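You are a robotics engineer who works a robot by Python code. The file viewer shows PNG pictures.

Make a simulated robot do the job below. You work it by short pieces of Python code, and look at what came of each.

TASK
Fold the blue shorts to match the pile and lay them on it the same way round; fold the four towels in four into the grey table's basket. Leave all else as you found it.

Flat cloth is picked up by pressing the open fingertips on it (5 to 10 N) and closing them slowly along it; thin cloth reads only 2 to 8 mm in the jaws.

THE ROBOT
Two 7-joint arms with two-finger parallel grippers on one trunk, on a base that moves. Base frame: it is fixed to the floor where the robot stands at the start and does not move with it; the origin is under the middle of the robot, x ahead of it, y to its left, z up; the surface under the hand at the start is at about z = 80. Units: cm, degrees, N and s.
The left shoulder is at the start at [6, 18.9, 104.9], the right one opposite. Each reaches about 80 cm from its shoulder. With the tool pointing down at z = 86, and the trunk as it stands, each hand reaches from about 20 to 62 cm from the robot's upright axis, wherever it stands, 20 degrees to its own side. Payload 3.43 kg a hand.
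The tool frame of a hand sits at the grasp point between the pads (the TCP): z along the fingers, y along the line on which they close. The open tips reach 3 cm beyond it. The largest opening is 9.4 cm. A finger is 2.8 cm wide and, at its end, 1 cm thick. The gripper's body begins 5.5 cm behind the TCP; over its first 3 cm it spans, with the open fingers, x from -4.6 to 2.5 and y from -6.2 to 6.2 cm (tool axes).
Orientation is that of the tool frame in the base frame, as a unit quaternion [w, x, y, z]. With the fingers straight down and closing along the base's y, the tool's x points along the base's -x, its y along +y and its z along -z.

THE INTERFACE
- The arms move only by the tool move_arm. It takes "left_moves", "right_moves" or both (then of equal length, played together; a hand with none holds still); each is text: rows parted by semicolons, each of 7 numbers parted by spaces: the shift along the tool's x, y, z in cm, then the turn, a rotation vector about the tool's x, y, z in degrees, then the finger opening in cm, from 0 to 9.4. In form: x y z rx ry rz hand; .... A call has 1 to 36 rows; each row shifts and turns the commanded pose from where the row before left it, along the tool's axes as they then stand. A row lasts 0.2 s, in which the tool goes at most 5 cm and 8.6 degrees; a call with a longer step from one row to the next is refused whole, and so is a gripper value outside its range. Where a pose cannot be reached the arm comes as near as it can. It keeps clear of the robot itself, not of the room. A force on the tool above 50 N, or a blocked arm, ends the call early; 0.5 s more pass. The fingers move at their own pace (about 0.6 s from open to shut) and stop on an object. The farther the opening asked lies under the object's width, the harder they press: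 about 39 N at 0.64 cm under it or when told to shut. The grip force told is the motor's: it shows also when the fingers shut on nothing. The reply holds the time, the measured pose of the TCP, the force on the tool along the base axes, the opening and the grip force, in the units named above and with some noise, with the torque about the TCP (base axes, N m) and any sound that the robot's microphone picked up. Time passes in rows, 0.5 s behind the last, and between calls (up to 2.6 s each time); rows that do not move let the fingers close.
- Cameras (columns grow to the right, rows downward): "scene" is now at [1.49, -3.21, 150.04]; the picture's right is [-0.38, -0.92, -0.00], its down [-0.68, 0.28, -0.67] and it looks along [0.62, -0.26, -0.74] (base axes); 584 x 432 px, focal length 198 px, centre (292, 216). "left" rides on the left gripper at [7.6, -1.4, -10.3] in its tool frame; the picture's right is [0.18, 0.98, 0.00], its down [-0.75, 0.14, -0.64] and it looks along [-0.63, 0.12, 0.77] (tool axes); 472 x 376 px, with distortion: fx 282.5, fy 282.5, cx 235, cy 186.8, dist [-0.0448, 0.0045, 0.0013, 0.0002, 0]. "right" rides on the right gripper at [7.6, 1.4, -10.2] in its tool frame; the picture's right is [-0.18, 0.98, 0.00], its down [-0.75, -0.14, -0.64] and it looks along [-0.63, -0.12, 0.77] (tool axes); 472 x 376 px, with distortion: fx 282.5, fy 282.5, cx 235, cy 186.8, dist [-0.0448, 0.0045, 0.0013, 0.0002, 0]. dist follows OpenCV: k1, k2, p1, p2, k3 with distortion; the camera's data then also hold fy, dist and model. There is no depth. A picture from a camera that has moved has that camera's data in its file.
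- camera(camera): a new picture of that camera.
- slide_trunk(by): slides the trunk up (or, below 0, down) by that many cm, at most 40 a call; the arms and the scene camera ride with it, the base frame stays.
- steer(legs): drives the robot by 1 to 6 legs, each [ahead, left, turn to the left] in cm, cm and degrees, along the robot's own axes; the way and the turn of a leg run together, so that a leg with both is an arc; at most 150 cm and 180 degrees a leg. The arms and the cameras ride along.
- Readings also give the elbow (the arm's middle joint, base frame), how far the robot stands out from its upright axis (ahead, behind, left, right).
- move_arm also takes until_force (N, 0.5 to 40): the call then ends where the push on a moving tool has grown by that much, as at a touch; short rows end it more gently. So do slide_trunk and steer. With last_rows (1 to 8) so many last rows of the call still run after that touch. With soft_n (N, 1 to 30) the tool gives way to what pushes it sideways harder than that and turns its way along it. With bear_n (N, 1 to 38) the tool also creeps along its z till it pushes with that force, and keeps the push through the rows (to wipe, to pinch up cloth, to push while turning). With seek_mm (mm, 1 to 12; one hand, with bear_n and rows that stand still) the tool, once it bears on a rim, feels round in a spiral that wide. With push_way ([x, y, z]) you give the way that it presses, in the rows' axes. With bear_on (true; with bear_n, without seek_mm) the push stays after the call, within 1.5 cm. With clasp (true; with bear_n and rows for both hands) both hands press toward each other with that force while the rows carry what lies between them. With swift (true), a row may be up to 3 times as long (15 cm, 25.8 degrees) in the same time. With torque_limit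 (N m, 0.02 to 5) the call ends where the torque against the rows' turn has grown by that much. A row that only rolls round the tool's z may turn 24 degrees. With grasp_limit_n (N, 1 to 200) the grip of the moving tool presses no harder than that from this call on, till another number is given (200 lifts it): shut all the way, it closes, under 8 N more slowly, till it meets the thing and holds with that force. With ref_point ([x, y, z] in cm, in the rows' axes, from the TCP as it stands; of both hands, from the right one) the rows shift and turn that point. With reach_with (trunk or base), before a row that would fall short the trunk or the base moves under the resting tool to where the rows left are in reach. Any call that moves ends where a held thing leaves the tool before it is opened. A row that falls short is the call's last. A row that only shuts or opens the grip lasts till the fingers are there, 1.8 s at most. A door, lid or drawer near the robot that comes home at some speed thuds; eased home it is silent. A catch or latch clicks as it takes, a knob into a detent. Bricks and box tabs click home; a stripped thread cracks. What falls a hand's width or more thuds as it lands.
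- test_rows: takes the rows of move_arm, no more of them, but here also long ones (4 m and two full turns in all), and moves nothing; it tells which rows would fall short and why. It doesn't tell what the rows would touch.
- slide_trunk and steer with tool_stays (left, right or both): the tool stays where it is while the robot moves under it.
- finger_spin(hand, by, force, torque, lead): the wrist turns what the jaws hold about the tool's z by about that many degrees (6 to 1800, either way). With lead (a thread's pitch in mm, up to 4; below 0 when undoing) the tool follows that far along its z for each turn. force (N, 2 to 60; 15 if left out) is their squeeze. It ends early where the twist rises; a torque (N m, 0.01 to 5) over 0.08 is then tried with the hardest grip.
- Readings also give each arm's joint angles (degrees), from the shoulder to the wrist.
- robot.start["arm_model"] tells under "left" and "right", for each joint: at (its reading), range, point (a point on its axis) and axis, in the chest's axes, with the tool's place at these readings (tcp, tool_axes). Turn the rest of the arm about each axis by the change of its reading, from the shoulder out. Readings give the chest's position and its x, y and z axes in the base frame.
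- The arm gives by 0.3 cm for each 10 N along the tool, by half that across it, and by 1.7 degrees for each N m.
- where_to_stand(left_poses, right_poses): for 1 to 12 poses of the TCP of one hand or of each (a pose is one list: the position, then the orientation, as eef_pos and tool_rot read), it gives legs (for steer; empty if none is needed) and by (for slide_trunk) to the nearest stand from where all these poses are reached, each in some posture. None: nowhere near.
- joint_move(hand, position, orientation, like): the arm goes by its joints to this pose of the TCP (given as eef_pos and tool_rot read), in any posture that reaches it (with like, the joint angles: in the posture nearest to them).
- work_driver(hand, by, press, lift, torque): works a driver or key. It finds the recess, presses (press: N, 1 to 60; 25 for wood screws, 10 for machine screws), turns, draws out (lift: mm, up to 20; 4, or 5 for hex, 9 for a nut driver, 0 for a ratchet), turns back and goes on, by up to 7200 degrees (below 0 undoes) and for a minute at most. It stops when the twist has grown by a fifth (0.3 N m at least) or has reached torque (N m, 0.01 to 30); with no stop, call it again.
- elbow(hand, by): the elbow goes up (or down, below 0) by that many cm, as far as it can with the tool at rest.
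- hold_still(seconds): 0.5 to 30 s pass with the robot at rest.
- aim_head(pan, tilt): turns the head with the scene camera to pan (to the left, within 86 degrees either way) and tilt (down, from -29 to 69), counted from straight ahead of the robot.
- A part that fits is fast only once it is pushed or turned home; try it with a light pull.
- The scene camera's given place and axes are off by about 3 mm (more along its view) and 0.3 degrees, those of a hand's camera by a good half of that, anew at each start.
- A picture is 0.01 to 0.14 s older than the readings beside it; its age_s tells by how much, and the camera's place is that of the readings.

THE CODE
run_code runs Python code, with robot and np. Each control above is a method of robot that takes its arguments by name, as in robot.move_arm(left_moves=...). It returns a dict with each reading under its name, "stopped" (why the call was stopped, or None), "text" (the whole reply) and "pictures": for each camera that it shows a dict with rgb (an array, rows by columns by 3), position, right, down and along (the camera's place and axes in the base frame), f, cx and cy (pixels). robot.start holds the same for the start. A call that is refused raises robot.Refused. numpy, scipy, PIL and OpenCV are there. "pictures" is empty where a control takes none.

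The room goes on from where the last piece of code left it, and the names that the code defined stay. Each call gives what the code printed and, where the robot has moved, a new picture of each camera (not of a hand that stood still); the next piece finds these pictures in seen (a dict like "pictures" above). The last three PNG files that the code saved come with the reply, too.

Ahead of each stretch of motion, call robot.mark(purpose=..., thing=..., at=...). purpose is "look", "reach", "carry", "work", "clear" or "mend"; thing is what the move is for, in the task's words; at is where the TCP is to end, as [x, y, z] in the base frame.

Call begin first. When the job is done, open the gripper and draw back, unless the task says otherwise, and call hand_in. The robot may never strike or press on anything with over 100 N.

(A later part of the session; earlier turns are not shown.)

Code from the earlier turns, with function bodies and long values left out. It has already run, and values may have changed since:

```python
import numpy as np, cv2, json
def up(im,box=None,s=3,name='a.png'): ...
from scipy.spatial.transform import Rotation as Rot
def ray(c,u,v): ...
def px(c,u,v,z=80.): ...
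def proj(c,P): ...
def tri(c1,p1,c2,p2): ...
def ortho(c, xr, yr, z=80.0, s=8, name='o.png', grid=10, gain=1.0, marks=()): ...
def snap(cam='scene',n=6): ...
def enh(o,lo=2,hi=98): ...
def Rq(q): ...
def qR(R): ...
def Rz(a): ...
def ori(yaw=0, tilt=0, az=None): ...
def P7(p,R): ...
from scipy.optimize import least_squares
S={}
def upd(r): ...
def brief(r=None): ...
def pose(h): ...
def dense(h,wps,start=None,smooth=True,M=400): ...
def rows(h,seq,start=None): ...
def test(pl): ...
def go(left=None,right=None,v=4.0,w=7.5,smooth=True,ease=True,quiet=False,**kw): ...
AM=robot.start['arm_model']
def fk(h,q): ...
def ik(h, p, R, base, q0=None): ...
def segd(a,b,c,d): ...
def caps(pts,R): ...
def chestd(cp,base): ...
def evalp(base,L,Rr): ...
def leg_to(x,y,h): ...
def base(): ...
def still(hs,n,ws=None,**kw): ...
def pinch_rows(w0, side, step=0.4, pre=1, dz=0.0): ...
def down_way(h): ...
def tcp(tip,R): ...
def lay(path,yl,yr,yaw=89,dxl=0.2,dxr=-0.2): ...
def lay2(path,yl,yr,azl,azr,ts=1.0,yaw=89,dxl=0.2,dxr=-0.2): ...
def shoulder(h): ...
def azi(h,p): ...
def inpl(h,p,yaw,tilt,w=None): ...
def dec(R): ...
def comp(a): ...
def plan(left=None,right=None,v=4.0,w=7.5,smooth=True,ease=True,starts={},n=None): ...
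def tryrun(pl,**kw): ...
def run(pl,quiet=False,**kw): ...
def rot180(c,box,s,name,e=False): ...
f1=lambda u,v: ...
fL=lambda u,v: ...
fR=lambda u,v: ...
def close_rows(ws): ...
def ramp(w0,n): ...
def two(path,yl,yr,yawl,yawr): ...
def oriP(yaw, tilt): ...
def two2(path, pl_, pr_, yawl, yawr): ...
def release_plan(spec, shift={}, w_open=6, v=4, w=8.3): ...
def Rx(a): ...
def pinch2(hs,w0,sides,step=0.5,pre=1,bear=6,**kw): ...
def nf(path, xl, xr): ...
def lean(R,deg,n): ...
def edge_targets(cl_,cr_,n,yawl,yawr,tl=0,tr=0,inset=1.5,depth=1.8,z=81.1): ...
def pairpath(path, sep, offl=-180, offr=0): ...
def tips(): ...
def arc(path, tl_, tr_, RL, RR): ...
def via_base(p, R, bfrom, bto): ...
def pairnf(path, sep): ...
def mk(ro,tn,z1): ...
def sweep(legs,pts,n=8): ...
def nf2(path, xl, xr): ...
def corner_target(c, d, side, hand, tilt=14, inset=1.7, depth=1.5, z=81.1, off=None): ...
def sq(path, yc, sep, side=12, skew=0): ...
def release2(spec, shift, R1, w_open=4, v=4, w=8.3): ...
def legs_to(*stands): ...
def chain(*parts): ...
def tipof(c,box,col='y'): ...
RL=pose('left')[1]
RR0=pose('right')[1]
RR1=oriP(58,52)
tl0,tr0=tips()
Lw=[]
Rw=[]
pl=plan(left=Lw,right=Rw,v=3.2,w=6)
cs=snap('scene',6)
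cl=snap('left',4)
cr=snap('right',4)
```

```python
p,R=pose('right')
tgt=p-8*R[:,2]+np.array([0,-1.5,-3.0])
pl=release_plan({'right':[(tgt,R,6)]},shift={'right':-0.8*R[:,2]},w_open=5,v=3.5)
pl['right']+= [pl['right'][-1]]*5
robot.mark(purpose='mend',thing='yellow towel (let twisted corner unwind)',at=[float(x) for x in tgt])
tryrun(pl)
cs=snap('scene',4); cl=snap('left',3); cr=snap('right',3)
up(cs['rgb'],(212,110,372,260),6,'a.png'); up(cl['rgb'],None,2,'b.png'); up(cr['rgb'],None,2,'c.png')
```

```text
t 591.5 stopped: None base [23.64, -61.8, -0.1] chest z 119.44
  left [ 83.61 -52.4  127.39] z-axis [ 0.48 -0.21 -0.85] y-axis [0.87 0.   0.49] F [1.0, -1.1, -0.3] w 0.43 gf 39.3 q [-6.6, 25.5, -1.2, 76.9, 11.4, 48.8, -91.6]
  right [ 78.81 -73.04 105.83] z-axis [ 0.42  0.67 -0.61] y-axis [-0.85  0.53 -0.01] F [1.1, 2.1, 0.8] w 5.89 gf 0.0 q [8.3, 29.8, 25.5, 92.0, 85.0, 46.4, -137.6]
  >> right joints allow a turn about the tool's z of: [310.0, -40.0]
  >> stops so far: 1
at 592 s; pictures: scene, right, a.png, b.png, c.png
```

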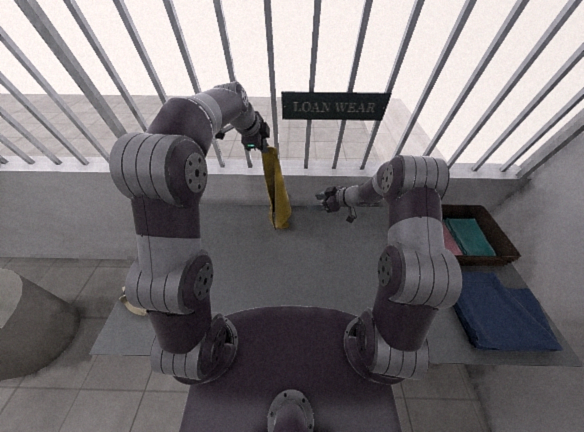

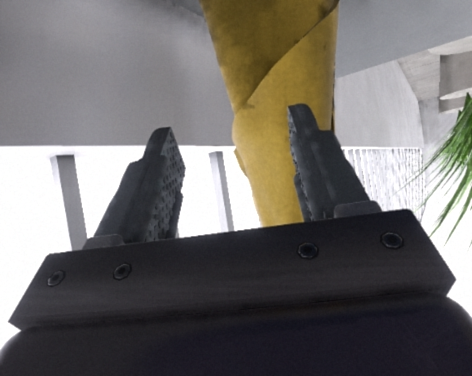

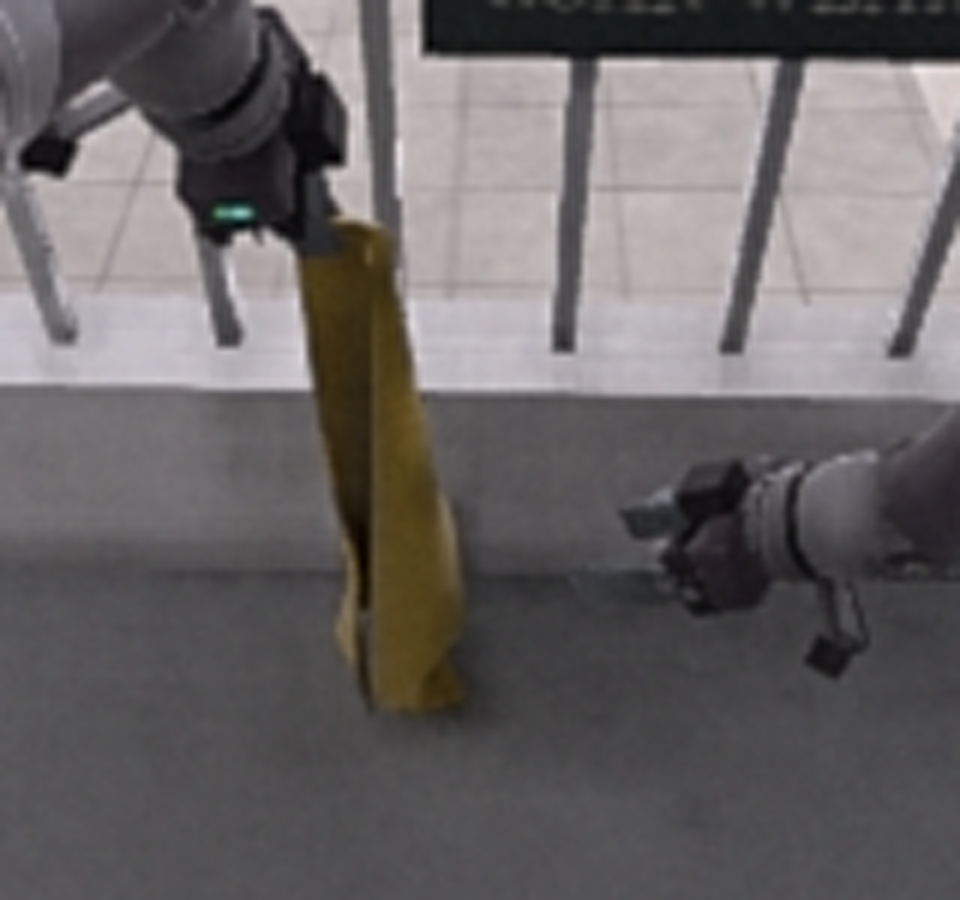

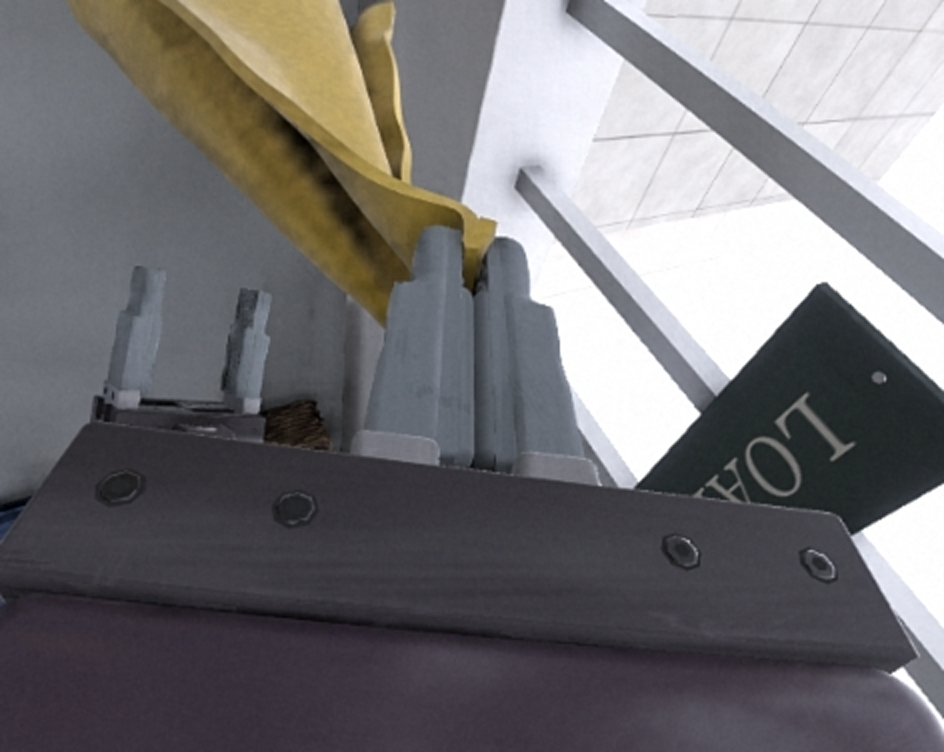

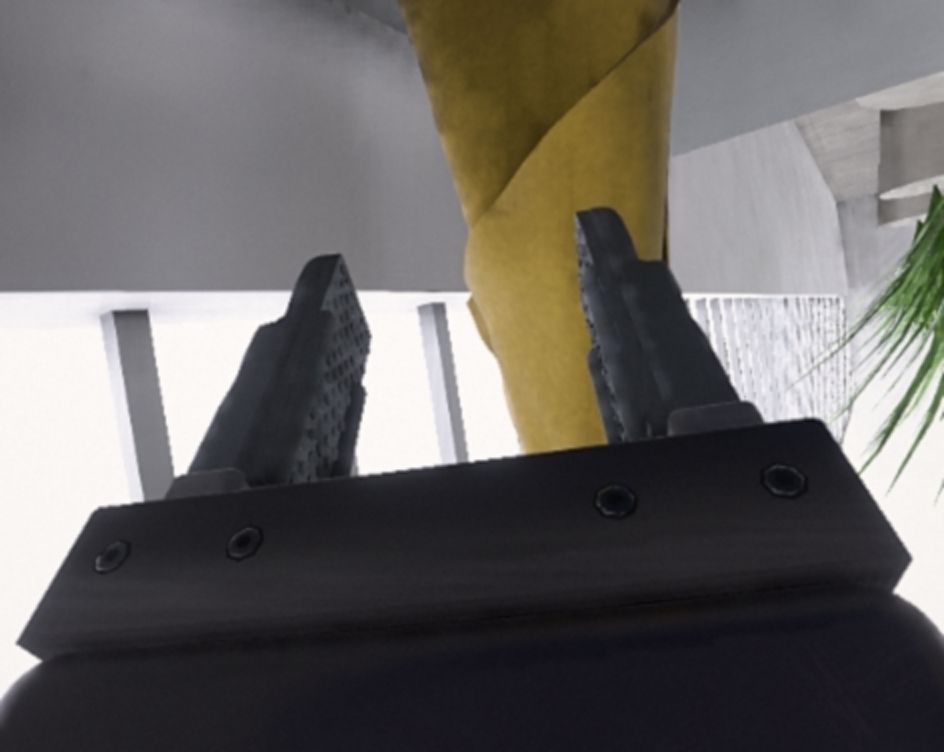

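```python
cs=snap('scene',8); cl=snap('left',6); cr=snap('right',6)
def gam(im,g=0.7): return (255*(im/255.)**g).astype(np.uint8)
up(gam(cs['rgb']),(245,135,315,245),9,'a.png'); up(gam(cl['rgb'],0.9),(20,0,280,180),4,'b.png'); up(gam(cr['rgb'][::-1,::-1].copy(),0.8),(100,130,330,376),4,'c.png')
print(cl['position'],cr['position'],cs['position'])
```

```text
[ 78.33 -42.78 134.08] [ 70.72 -83.05 106.1 ] [ 25.82 -61.87 164.08]
at 592 s; pictures: a.png, b.png, c.png
```

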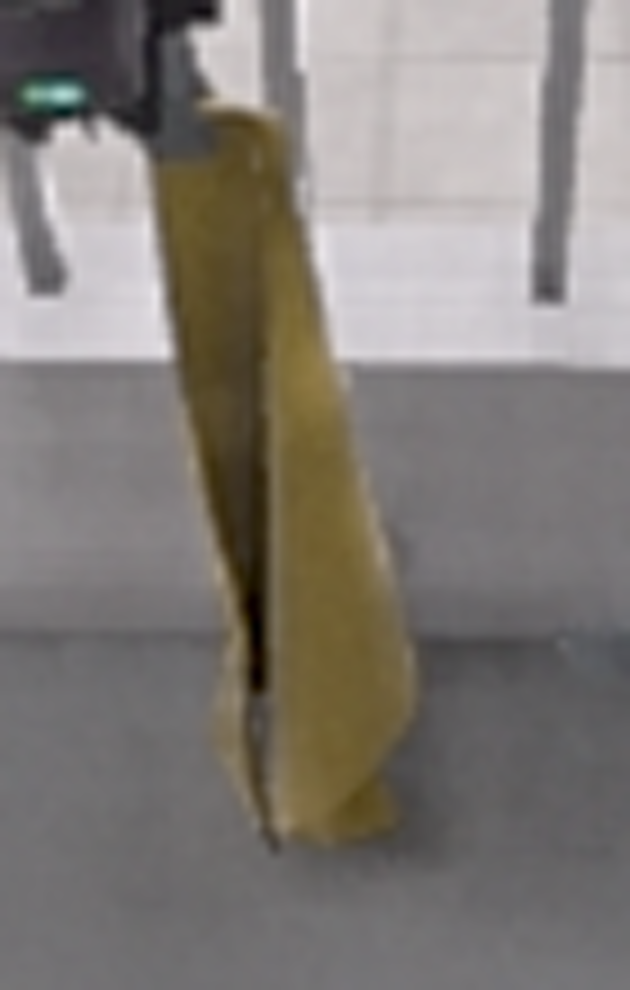

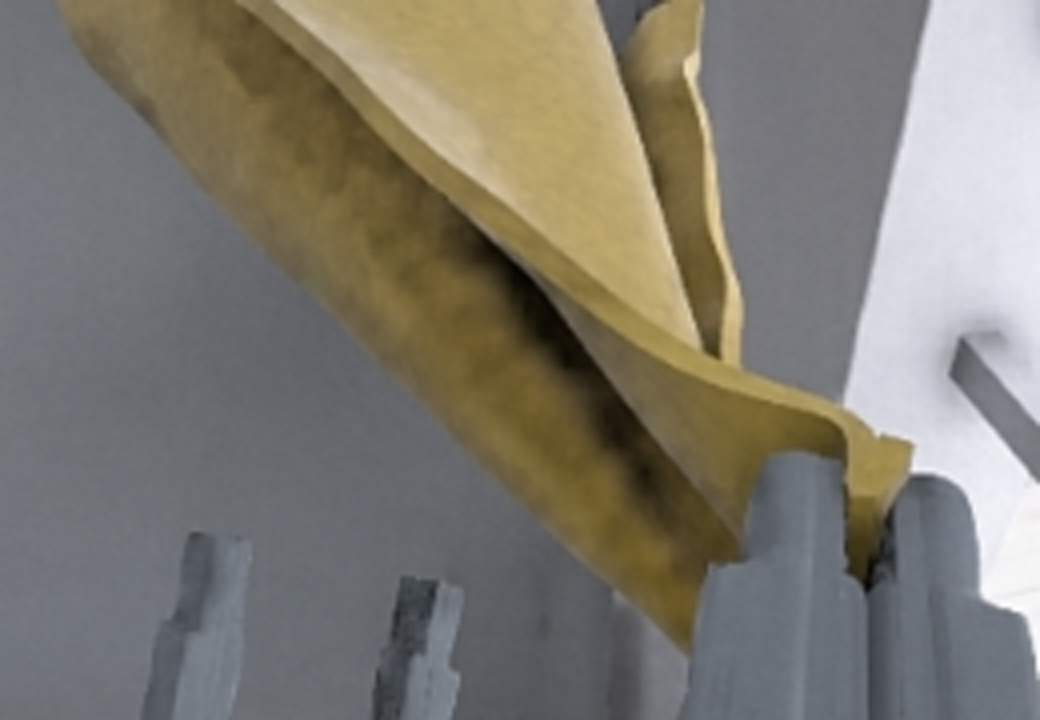

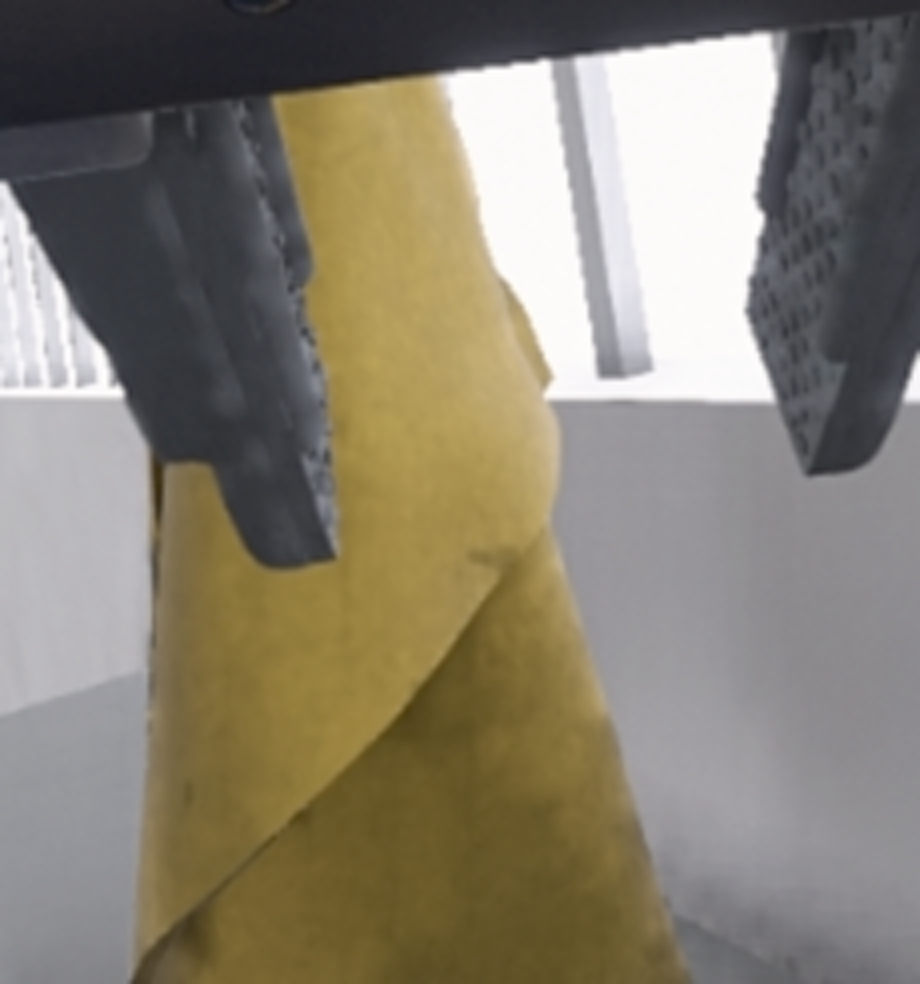

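```python
np.set_printoptions(suppress=True,precision=1,linewidth=160)
ql=np.array(S['left_joint angles']); qr=np.array(S['right_joint angles'])
print(AM['left']['range'],AM['right']['range'])
for tip in ([84,-56,132],[80,-60,132],[80,-66,132],[76,-64,132]):
  for yw,t,az in((-170,40,10),(-180,40,0),(-190,40,-10),(-200,40,-20)):
    R=ori(yw,t,az); q,e,_=ik('left',tcp(tip,R),R,base(),np.r_[ql[:6],-160]); print(tip,yw,t,az,q,round(e,1))
for tip in ([80,-66,104],[80,-72,104],[74,-70,104]):
  for yw in (60,90,110,130):
    R=oriP(yw,55); q,e,_=ik('right',tcp(tip,R),R,base(),qr); print('R',tip,yw,q,round(e,1))
```

```text
[[-129.0, 129.0], [-18.0, 155.0], [-26.0, 95.0], [2.0, 147.0], [-164.0, 164.0], [-115.0, 55.0], [-172.0, 172.0]] [[-129.0, 129.0], [-18.0, 155.0], [-26.0, 95.0], [2.0, 147.0], [-164.0, 164.0], [-115.0, 55.0], [-172.0, 172.0]]
[84, -56, 132] -170 40 10 [ -21.9   23.3   -3.5   73.1  -24.8   54.5 -139.4] 0.0
[84, -56, 132] -180 40 0 [ -18.6   20.8   -3.2   76.5  -16.    48.7 -154.7] 0.0
[84, -56, 132] -190 40 -10 [ -15.2   23.2  -10.3   82.    -5.3   45.4 -172. ] 0.2
[84, -56, 132] -200 40 -20 [ -16.9   23.   -12.2   86.1   -8.4   42.2 -172. ] 3.7
[80, -60, 132] -170 40 10 [ -29.2   23.3  -12.    84.3  -29.8   55.  -129.9] 0.2
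[80, -60, 132] -180 40 0 [ -26.1   15.9   -1.9   82.1  -22.1   49.3 -144.5] 0.0
[80, -60, 132] -190 40 -10 [ -22.4   14.2   -2.    84.4  -11.5   44.7 -162.1] 0.0
[80, -60, 132] -200 40 -20 [ -21.3   18.4  -12.1   91.5   -6.8   42.  -172. ] 1.7
[80, -66, 132] -170 40 10 [ -35.5   27.4  -12.3   80.6  -33.    55.  -123.2] 1.6
[80, -66, 132] -180 40 0 [ -33.5   22.6   -3.3   74.   -25.9   54.9 -137.4] 0.0
[80, -66, 132] -190 40 -10 [ -30.2   19.9   -3.    77.5  -17.4   48.8 -152.5] 0.0
[80, -66, 132] -200 40 -20 [ -26.6   18.7   -3.    79.3   -6.1   45.4 -170.5] 0.0
[76, -64, 132] -170 40 10 [ -36.7   19.9  -12.2   90.5  -34.2   55.  -120.5] 1.0
[76, -64, 132] -180 40 0 [ -34.3   12.7   -1.    85.3  -27.6   51.8 -134.3] 0.0
[76, -64, 132] -190 40 -10 [ -30.7   10.4   -1.1   88.5  -18.7   45.7 -150.4] 0.0
[76, -64, 132] -200 40 -20 [ -26.6    9.4   -1.3   90.1   -6.5   42.3 -170. ] 0.0
R [80, -66, 104] 60 [   2.7   30.6   27.1   90.9   91.5   46.9 -140.4] 0.0
R [80, -66, 104] 90 [   2.4   56.2  -12.3   97.3   66.2   55.  -137.1] 4.3
R [80, -66, 104] 110 [  -0.2   57.1  -12.3   93.9   56.3   55.  -141.6] 9.2
R [80, -66, 104] 130 [  -3.2   57.6  -12.3   91.7   46.1   55.  -148.6] 13.5
R [80, -72, 104] 60 [  11.1   32.3   25.5   89.9   83.8   51.3 -139.5] 0.0
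R [80, -72, 104] 90 [   8.7   55.2  -12.3   99.    63.    55.  -139.9] 5.7
R [80, -72, 104] 110 [   5.8   56.1  -12.3   95.8   52.9   55.  -145. ] 10.3
R [80, -72, 104] 130 [   2.7   56.6  -12.3   93.6   42.3   55.  -152.3] 14.4
R [74, -70, 104] 60 [   9.8   21.6   32.6  101.8   91.7   50.4 -150.2] 0.0
R [74, -70, 104] 90 [   8.2   50.1  -12.3  111.6   65.7   55.  -146.8] 4.1
R [74, -70, 104] 110 [   4.8   51.5  -12.3  106.9   54.3   55.  -149.7] 8.3
R [74, -70, 104] 130 [   1.1   52.5  -12.3  103.7   43.3   55.  -155.2] 12.1
at 592 s; pictures: none, as the robot has not moved
```

```python
R1=ori(-140,36,-5); R2=ori(-186,40,-6)
Lw=[(tcp([84.5,-55,129.5],R1),R1,0),(tcp([83,-57.5,132],R2),R2,0)]
pl=plan(left=Lw,v=3,w=6.5)
pl['left']+=[pl['left'][-1]]*6
print(len(pl['left']))
robot.mark(purpose='mend',thing='yellow towel (turn loose corner towards right hand)',at=[float(x) for x in Lw[-1][0]])
tryrun(pl)
cs=snap('scene',4); cl=snap('left',3); cr=snap('right',3)
up(gam(cs['rgb']),(240,115,330,245),8,'a.png'); up(gam(cl['rgb'],0.9),None,2,'b.png'); up(gam(cr['rgb'][::-1,::-1].copy(),0.8),None,2,'c.png')
```

```text
22
t 596.4 stopped: None base [23.64, -61.8, -0.1] chest z 119.44
  left [ 81.1 -57.3 134.3] z-axis [ 0.6 -0.1 -0.8] y-axis [-0.1 -1.  -0. ] F [1.1, -1.3, -0.4] w 0.43 gf 38.9 q [-18.8, 18.0, -2.4, 79.3, -11.7, 46.0, -161.9]
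  right [ 78.8 -73.1 105.8] z-axis [ 0.4  0.7 -0.6] y-axis [-0.8  0.5 -0. ] F [1.0, 2.4, 0.9] w 5.89 gf 0.1 q [8.3, 29.8, 25.5, 91.9, 85.0, 46.5, -137.5]
  >> left joints allow a turn about the tool's z of: [10.0, -330.0]
  >> stops so far: 1
at 597 s; pictures: scene, left, a.png, b.png, c.png
```

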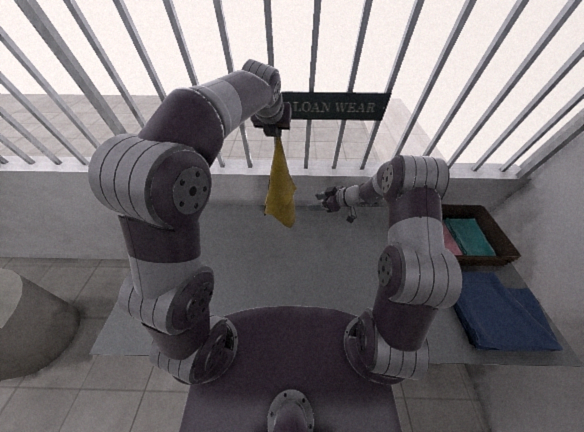

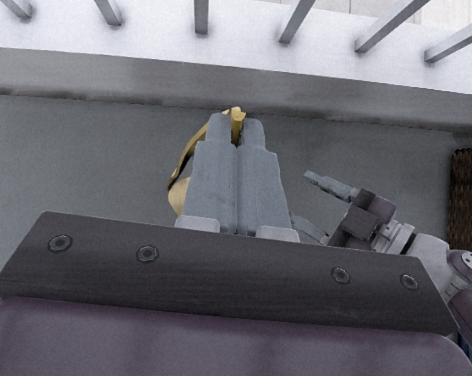

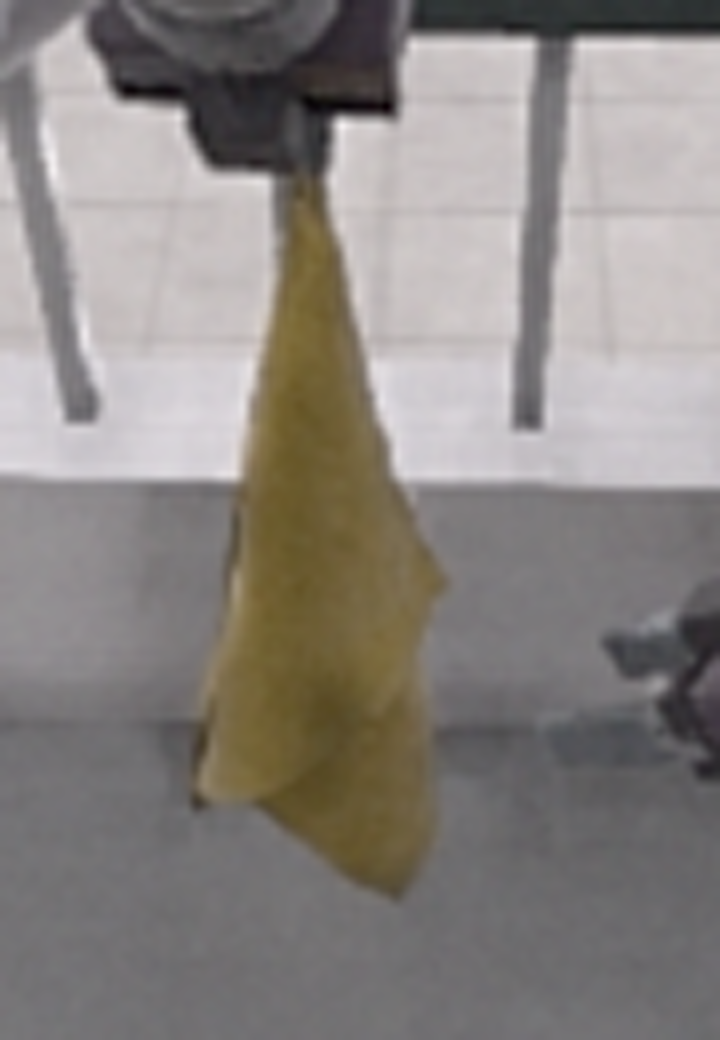

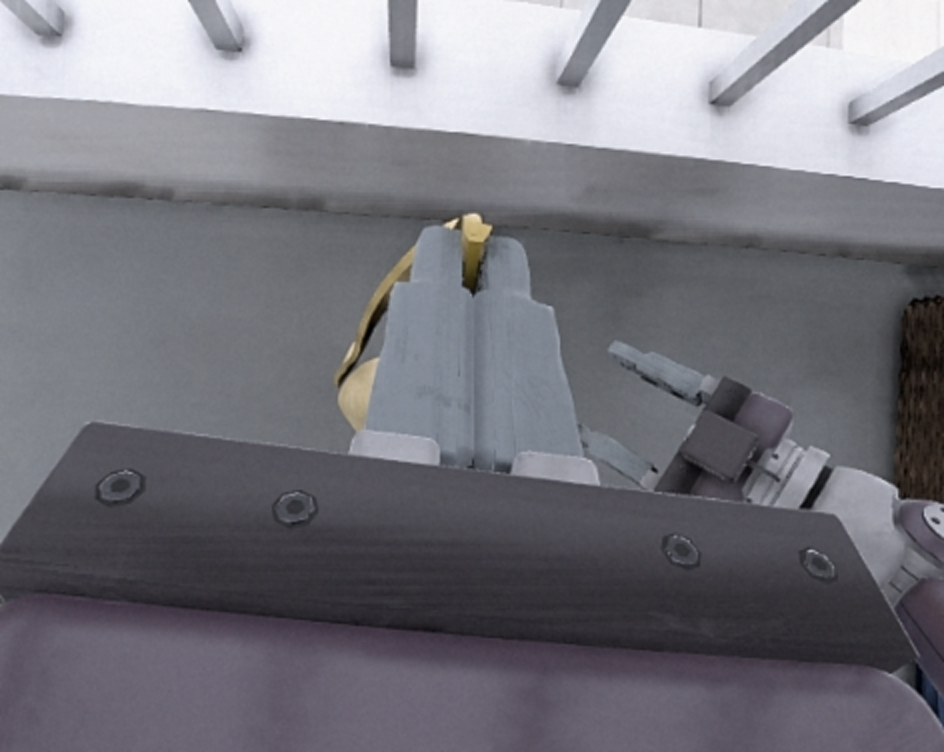

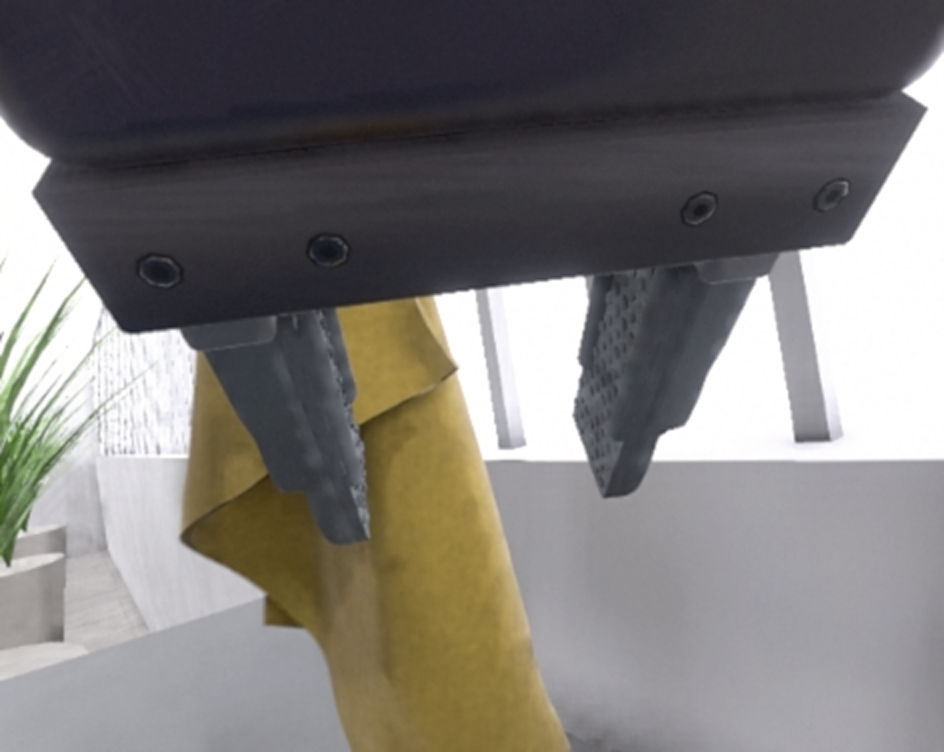

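```python
cs=snap('scene',8); cr=snap('right',4); cl=snap('left',2)
up(gam(cs['rgb']),(255,150,315,235),12,'a.png'); up(gam(cr['rgb'],0.8),(200,40,400,240),5,'b.png')
print(tri(cs,(295.5,187.7),cr,(242.7,191.2)))
```

```text
(array([ 85.3, -63.6, 107.1]), np.float64(0.6725814929038492))
at 598 s; pictures: a.png, b.png
```

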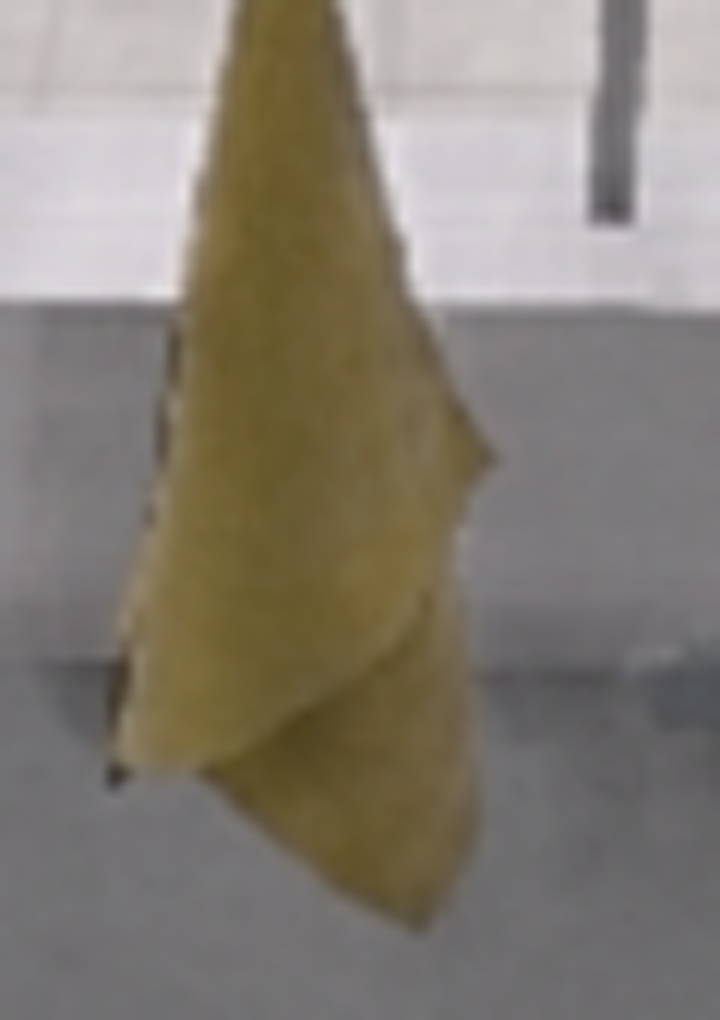

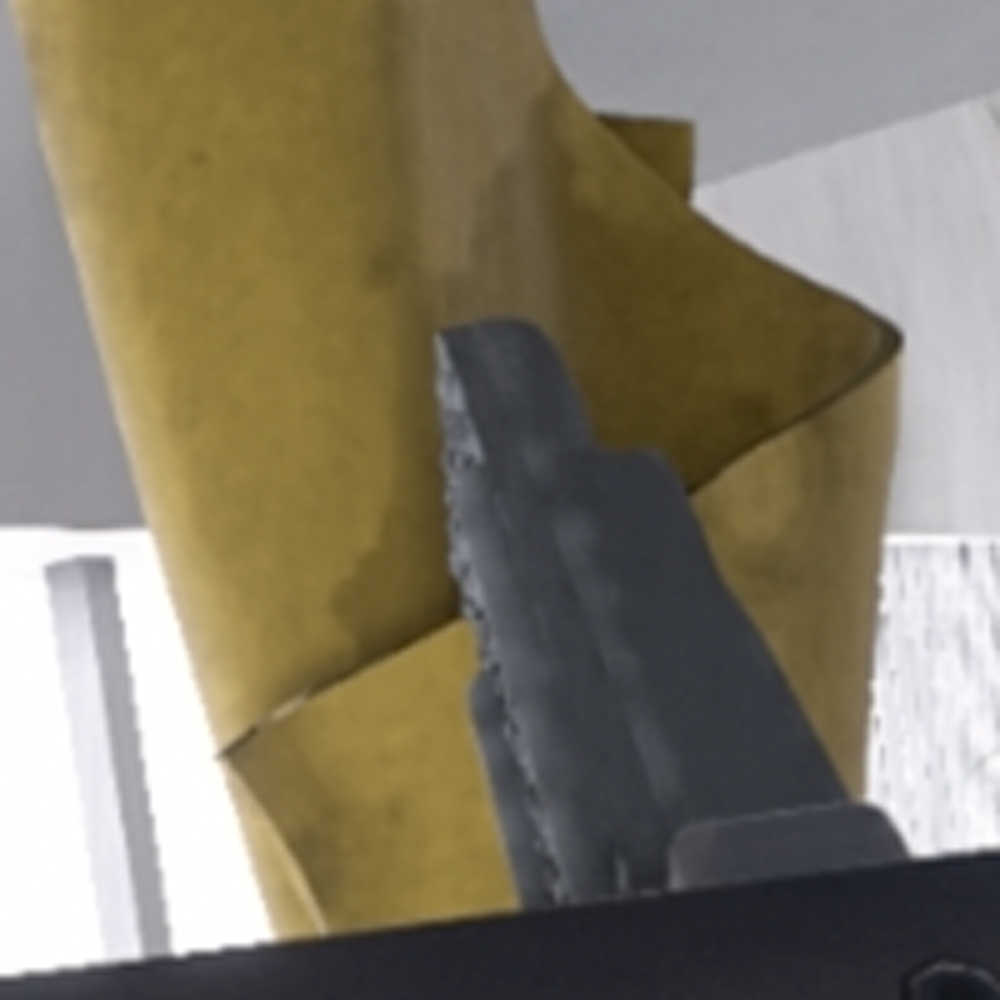

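```python
def match(c1,pts1,c2,poly2):
    poly2=np.array(poly2,float); t=np.linspace(0,len(poly2)-1,300); Q=np.stack([np.interp(t,np.arange(len(poly2)),poly2[:,i]) for i in (0,1)],1)
    out=[]
    for p in pts1:
        r=[tri(c1,p,c2,q) for q in Q]; k=int(np.argmin([x[1] for x in r])); out.append(r[k][0]); print(np.round(p,1),r[k][0],round(r[k][1],2),round(t[k],2))
    return np.array(out)
R_=lambda u,v:(200+u/5-0.4,40+v/5-0.4); S_=lambda u,v:(255+u/12-0.46,150+v/12-0.46)
print(tri(cs,S_(497,462),cr,R_(220,755)))
E=match(cr,[R_(*p) for p in[(220,755),(305,697),(380,660),(460,620),(690,492),(830,405),(900,345)]],cs,[S_(*p) for p in[(497,462),(465,500),(450,550),(425,610),(370,665),(290,715),(220,765),(130,765)]])
H=match(cr,[R_(*p) for p in[(270,830),(320,925)]],cs,[S_(*p) for p in[(497,462),(455,395),(410,300),(380,190)]])
print(tri(cs,S_(425,930),cr,R_(420,-200)))
print(tips())
```

```text
(array([ 85.1, -63.8, 107. ]), np.float64(0.6105582558615629))
[243.6 190.6] [ 85.1 -63.8 107. ] 0.61 0.0
[260.6 179. ] [ 84.1 -62.9 106.4] 0.02 0.66
[275.6 171.6] [ 82.9 -62.3 106. ] 0.02 1.43
[291.6 163.6] [ 81.5 -61.8 105.5] 0.01 2.18
[337.6 138. ] [ 78.3 -59.4 104. ] 0.01 3.96
[365.6 120.6] [ 76.7 -56.1 102.6] 0.01 5.2
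[379.6 108.6] [ 76.  -53.2 101.4] 0.0 6.32
[253.6 205.6] [ 85.5 -62.5 108.7] 0.0 0.79
[263.6 224.6] [ 85.1 -61.8 110.6] 0.0 1.21
(array([ 78.9, -61. ,  90.8]), np.float64(3.9400480906746806))
[array([ 83. , -57.5, 132. ]), array([ 80.1, -71.1, 104. ])]
at 598 s; pictures: none, as the robot has not moved
```

```python
ql=np.array(S['left_joint angles']); qr=np.array(S['right_joint angles'])
b=base()
for cz in (119.4,130,140):
  for x,y in ((83,-57.5),(83,-66),(74,-60),(74,-68),(66,-62)):
    B=[b[0],b[1],b[2],cz]; bestL=None;bestR={}
    for yw in range(-180,-260,-5):
        R=ori(yw,40,yw+180); q,e,_=ik('left',tcp([x,y,132],R),R,B,ql)
        if e<0.15: bestL=(yw,q)
    for t in (45,60):
      for yw in range(60,170,5):
        R=oriP(yw,t); q,e,_=ik('right',tcp([x-1,y-4,107],R),R,B,qr)
        if e<0.15: bestR[t]=(yw,q)
    print(cz,x,y,'L',bestL and bestL[0],'R',{t:v[0] for t,v in bestR.items()},'mis',bestL and {t:150+(bestL[0]+186)-v[0] for t,v in bestR.items()})
```

```text
119.4 83 -57.5 L -255 R {45: 80, 60: 70} mis {45: 1, 60: 11}
119.4 83 -66 L -255 R {45: 70, 60: 60} mis {45: 11, 60: 21}
119.4 74 -60 L -255 R {45: 85, 60: 65} mis {45: -4, 60: 16}
119.4 74 -68 L -205 R {45: 75} mis {45: 56}
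119.4 66 -62 L -205 R {45: 90, 60: 60} mis {45: 41, 60: 71}
130 83 -57.5 L -255 R {45: 85, 60: 70} mis {45: -4, 60: 11}
130 83 -66 L -255 R {45: 80, 60: 60} mis {45: 1, 60: 21}
130 74 -60 L -255 R {45: 95, 60: 65} mis {45: -14, 60: 16}
130 74 -68 L -255 R {45: 85} mis {45: -4}
130 66 -62 L -255 R {45: 105, 60: 60} mis {45: -24, 60: 21}
140 83 -57.5 L -255 R {45: 85, 60: 70} mis {45: -4, 60: 11}
140 83 -66 L -255 R {45: 80, 60: 60} mis {45: 1, 60: 21}
140 74 -60 L -255 R {45: 100, 60: 65} mis {45: -19, 60: 16}
140 74 -68 L -255 R {45: 95} mis {45: -14}
140 66 -62 L -255 R {45: 115} mis {45: -34}
at 598 s; pictures: none, as the robot has not moved
```

```python
for cz in (119.4,132):
  for x,y in ((83,-57.5),(83,-66),(74,-60),(74,-68),(66,-62),(66,-70)):
    B=[b[0],b[1],b[2],cz]
    res={}
    for t,daz in ((40,0),(25,0),(40,20)):
        q=ql.copy(); best=None
        for yw in range(-185,-260,-5):
            R=ori(yw,t,yw+180+daz); q2,e,_=ik('left',tcp([x,y,132],R),R,B,q)
            if np.abs(q2-q).max()>60 and best: break
            q=q2
            if e<0.15: best=(yw,np.round(q))
        res[(t,daz)]=best and best[0]
        if (t,daz)==(40,0): qq=best
    print(cz,x,y,res,qq and qq[1])
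```

```text
119.4 83 -57.5 {(40, 0): -190, (25, 0): None, (40, 20): -200} [ -17.   18.   -2.   79.   -7.   46. -169.]
119.4 83 -66 {(40, 0): -195, (25, 0): None, (40, 20): -205} [ -26.   25.   -4.   71.  -10.   49. -165.]
119.4 74 -60 {(40, 0): -195, (25, 0): None, (40, 20): -205} [ -24.    3.    0.   97.   -9.   41. -166.]
119.4 74 -68 {(40, 0): -205, (25, 0): None, (40, 20): -215} [ -32.    9.   -0.   89.   -7.   42. -170.]
119.4 66 -62 {(40, 0): -205, (25, 0): None, (40, 20): -215} [ -30.   -6.   -6.  113.   -5.   40. -172.]
119.4 66 -70 {(40, 0): -210, (25, 0): None, (40, 20): -220} [ -40.    5.  -12.  107.  -10.   41. -164.]
132 83 -57.5 {(40, 0): -190, (25, 0): -190, (40, 20): -205} [ -17.   17.    9.   93.  -13.   22. -162.]
132 83 -66 {(40, 0): -200, (25, 0): -195, (40, 20): -210} [ -25.   22.    8.   87.   -8.   24. -169.]
132 74 -60 {(40, 0): -200, (25, 0): -195, (40, 20): -215} [ -22.   10.   -3.  119.   -7.   14. -172.]
132 74 -68 {(40, 0): -205, (25, 0): -205, (40, 20): -220} [ -32.    7.   13.  102.  -14.   19. -162.]
132 66 -62 {(40, 0): -205, (25, 0): -200, (40, 20): -220} [ -30.  -11.   16.  121.  -13.   14. -164.]
132 66 -70 {(40, 0): -215, (25, 0): -210, (40, 20): -230} [ -38.   -2.   13.  114.   -8.   15. -170.]
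at 598 s; pictures: none, as the robot has not moved
```

```python
hem=np.array([-0.02,0.40,0.92]); hem/=np.linalg.norm(hem); ed=np.array([-3.6,2.0,-1.5]); ed-=hem*(ed@hem); ed/=np.linalg.norm(ed)
F0=np.c_[-hem,np.cross(ed,-hem),ed]; D0=np.array([85.1,-63.8,107.]); L0=tips()[0]
def ik2(h,tip,R,B,q0,mar=3):
    Bm=Rz(B[2]); o=np.array([B[0],B[1],B[3]]); pc=Bm.T@(np.array(tip)-o); Rc=Bm.T@R; lo,hi=np.array(AM[h]['range']).T; lo=lo+mar; hi=hi-mar
    if h=='right': lo[2]=5
    q0=np.clip(q0,lo+.1,hi-.1)
    def f(q):
        a,b_,_=fk(h,q); return np.r_[(a+3*b_[:,2]-pc)*10,np.degrees(Rot.from_matrix(Rc.T@b_).as_rotvec())*0.2,(q-q0)*0.002]
    s=least_squares(f,q0,bounds=(lo,hi),max_nfev=100); a,b_,pts=fk(h,s.x)
    return s.x,np.degrees(Rot.from_matrix(Rc.T@b_).as_rotvec()),Bm@b_
for cz in (119.4,130,140):
  for x,y,dy in ((83,-57.5,-10),(74,-60,-22),(74,-68,-29),(66,-62,-29),(66,-70,-36),(60,-62,-36),(60,-70,-44)):
    B=[b[0],b[1],b[2],cz]; Q=Rz(dy); D=np.array([x,y,132])+Q@(D0-L0)
    q,dev,Rr_=ik2('right',D,Q@F0,B,qr)
    print(cz,x,y,dy,np.round(q),'dev',dev,round(np.linalg.norm(dev)))
```

```text
119.4 83 -57.5 -10 [  -2.   46.    5.   77.   56.   52. -126.] dev [56.6 28.1  0. ] 63
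119.4 74 -60 -22 [   2.   34.    5.  102.   58.   52. -132.] dev [42.5 27.   0. ] 50
119.4 74 -68 -29 [  12.   31.    5.  106.   56.   52. -135.] dev [42.  28.9  0. ] 51
119.4 66 -62 -29 [   6.   25.    5.  120.   59.   52. -139.] dev [33.8 26.8  0. ] 43
119.4 66 -70 -36 [  19.   23.    5.  123.   55.   52. -141.] dev [34.4 29.   0. ] 45
119.4 60 -62 -36 [   8.   20.    5.  134.   63.   52. -145.] dev [26.4 25.3  0. ] 37
119.4 60 -70 -44 [  24.   17.    5.  136.   57.   52. -147.] dev [27.6 27.2  0. ] 39
130 83 -57.5 -10 [  -2.   61.    5.   68.   54.   52. -131.] dev [50.6 29.9  0. ] 59
130 74 -60 -22 [   2.   51.    5.   93.   58.   52. -140.] dev [35.2 27.4  0. ] 45
130 74 -68 -29 [  12.   49.    5.   97.   55.   52. -143.] dev [34.1 28.6  0. ] 44
130 66 -62 -29 [   6.   46.    5.  111.   60.   52. -149.] dev [25.2 25.5  0. ] 36
130 66 -70 -36 [  19.   45.    5.  113.   56.   52. -152.] dev [25.  26.4  0. ] 36
130 60 -62 -36 [   9.   45.    5.  124.   65.   52. -159.] dev [17.2 22.6  0. ] 28
130 60 -70 -44 [  25.   45.    5.  126.   59.   52. -161.] dev [17.3 22.3  0. ] 28
140 83 -57.5 -10 [  -2.   77.    5.   55.   54.   52. -133.] dev [47.7 30.6  0. ] 57
140 74 -60 -22 [   2.   68.    5.   81.   58.   52. -144.] dev [31.2 27.2  0. ] 41
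140 74 -68 -29 [  12.   67.    5.   85.   55.   52. -147.] dev [29.8 28.   0. ] 41
140 66 -62 -29 [   6.   65.    5.   98.   60.   52. -155.] dev [20.9 24.3  0. ] 32
140 66 -70 -36 [  19.   65.    5.  100.   56.   52. -157.] dev [20.4 24.5  0. ] 32
140 60 -62 -36 [   9.   66.    5.  110.   66.   52. -165.] dev [13.2 20.7  0. ] 25
140 60 -70 -44 [  25.   67.    5.  111.   59.   52. -167.] dev [13.1 19.6  0. ] 24
at 598 s; pictures: none, as the robot has not moved
```

```python
B=[b[0],b[1],b[2],129.4]
tipL=np.array([61,-63,132.]); yw=-219
RLn=ori(yw,40,yw+180+10); print(ik('left',tcp(tipL,RLn),RLn,B,ql)[:2])
Q=Rz(yw+186); Dp=tipL+Q@(D0-L0); q,dev,RRn=ik2('right',Dp,Q@F0,B,qr,mar=5); print(Dp,q,dev,dec(RRn),RRn)
pre=Dp-6.5*RRn[:,2]+np.array([0,-2.5,-1.0]); print(pre,ik('right',tcp(pre,RRn),RRn,B,q)[:2])
print(evalp(B,(tcp(tipL,RLn),RLn),(tcp(pre,RRn),RRn)))
```

```text
(array([ -35.7,  -14.3,    4.9,  130.6,  -13.5,   19.5, -172. ]), np.float64(0.004835341478541928))
[ 59.3 -69.4 107. ] [   9.2   42.5    5.   122.7   62.1   50.  -156.2] [21.  25.4  0. ] [88.8 -8.3 45.2] [[-0.1 -1.  -0.1]
 [-0.7 -0.   0.7]
 [-0.7  0.1 -0.7]]
[ 60.2 -76.5 110.5] (array([  19.9,   46.4,  -12.2,  128.2,   48.4,   55. , -150.3]), np.float64(0.747762151548898))
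(np.float64(1.1), np.float64(0.7), np.float64(13.7), np.float64(15.3))
at 598 s; pictures: none, as the robot has not moved
```

```python
robot.mark(purpose='mend',thing='yellow towel (bring loose corner into reach)',at=[60.,-63.,134.])
upd(robot.slide_trunk(by=11)); brief()
tipL=np.array([62,-63,131.5]); yw=-215
RLn=ori(yw,40,yw+180+10)
Q=Rz(yw+186); Dp=tipL+Q@(D0-L0)
RRp=ori(82,44,92); pre=Dp-6.0*RRp[:,2]+np.array([0,-2.5,0])
print(Dp,pre)
pl=plan(left=[(tcp(tipL,RLn),RLn,0)],right=[(tcp(pre,RRp),RRp,5)],v=2.4,w=5)
print(len(pl['left']),test(pl))
for h in pl:
    q=np.array(S[h+'_joint angles'])
    for p,R,w in pl[h][2::3]+pl[h][-1:]:
        q,e,_=ik(h,p,R,base(),q); print(h,np.round(q),round(e,2))
```

```text
t 600.2 stopped: None base [23.64, -61.8, -0.1] chest z 130.49
  left [ 81.1 -57.4 145.2] z-axis [ 0.6 -0.1 -0.8] y-axis [-0.1 -1.  -0. ] F [1.0, -1.7, -0.3] w 0.43 gf 39.2 q [-18.9, 17.8, -2.2, 79.5, -11.8, 45.9, -161.8]
  right [ 78.9 -73.2 116.8] z-axis [ 0.4  0.7 -0.6] y-axis [-0.8  0.5 -0. ] F [0.9, 2.3, 0.9] w 5.89 gf 0.1 q [8.4, 30.5, 24.5, 92.5, 85.1, 46.5, -137.8]
  >> stops so far: 1
[ 60.8 -69.5 106.5] [ 60.9 -76.1 110.8]
12 every row is in reach
left [ -22.    9.    2.   93.  -12.   38. -164.] 0.0
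left [ -25.   -1.    5.  107.  -13.   30. -166.] 0.0
left [ -31.   -9.    9.  119.  -17.   23. -164.] 0.0
left [ -37.  -16.   14.  127.  -26.   18. -156.] 0.0
left [ -37.  -16.   14.  127.  -26.   18. -156.] 0.0
right [  11.   29.   25.   97.   77.   48. -139.] 0.0
right [  14.   26.   26.  101.   68.   51. -142.] 0.0
right [  17.   25.   27.  105.   60.   53. -144.] 0.0
right [  20.   24.   28.  108.   52.   54. -147.] 0.0
right [  20.   24.   28.  108.   52.   54. -147.] 0.0
at 600 s; pictures: scene, right, left
```

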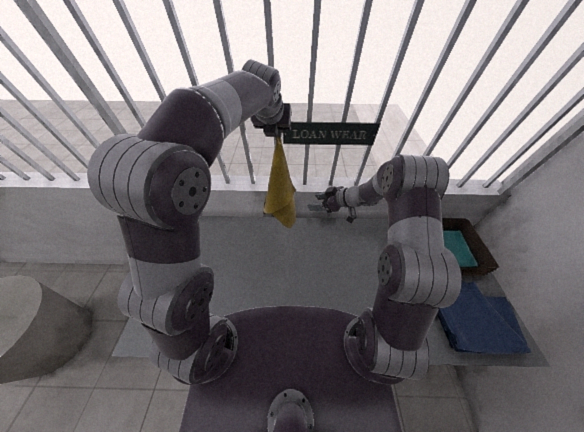

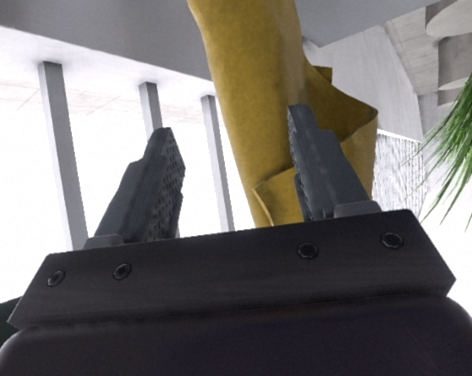

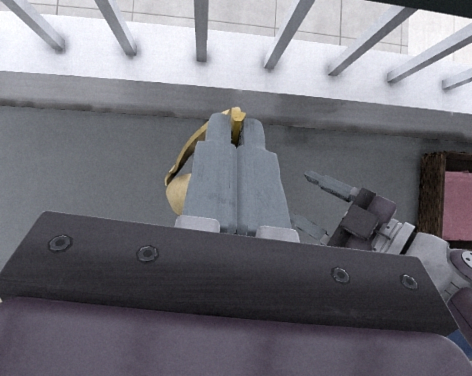

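```python
for h in pl: pl[h]+=[pl[h][-1]]*4
robot.mark(purpose='reach',thing='yellow towel loose corner',at=[float(x) for x in pl['right'][-1][0]])
run(pl)
cs=snap('scene',8); cr=snap('right',4); cl=snap('left',2)
c0=proj(cs,Dp).astype(int); print(c0,proj(cr,Dp))
bx=(c0[0]-55,c0[1]-60,c0[0]+45,c0[1]+40); print(bx)
up(gam(cs['rgb']),bx,10,'a.png'); up(gam(cr['rgb'],0.8),None,2,'b.png'); up(gam(cl['rgb'],0.8),None,2,'c.png')
```

```text
t 604.3 stopped: None base [23.64, -61.8, -0.1] chest z 130.48
  left [ 60.3 -62.1 134. ] z-axis [ 0.6 -0.3 -0.8] y-axis [-0.5 -0.8 -0.1] F [1.4, -1.3, -0.4] w 0.43 gf 39.2 q [-36.2, -16.1, 12.8, 126.7, -22.6, 18.4, -159.8]
  right [ 61.  -78.1 113. ] z-axis [-0.   0.7 -0.7] y-axis [-1.   0.1  0.1] F [0.4, 1.3, 1.2] w 5.18 gf 0.1 q [20.1, 22.5, 30.2, 107.2, 52.9, 54.1, -147.1]
  >> left joints allow a turn about the tool's z of: [10.0, -330.0]
  >> right joints allow a turn about the tool's z of: [320.0, -20.0]
  >> stops so far: 1
[311 253] [240.7 105.7]
(np.int64(256), np.int64(193), np.int64(356), np.int64(293))
at 605 s; pictures: scene, right, left, a.png, b.png, c.png
```

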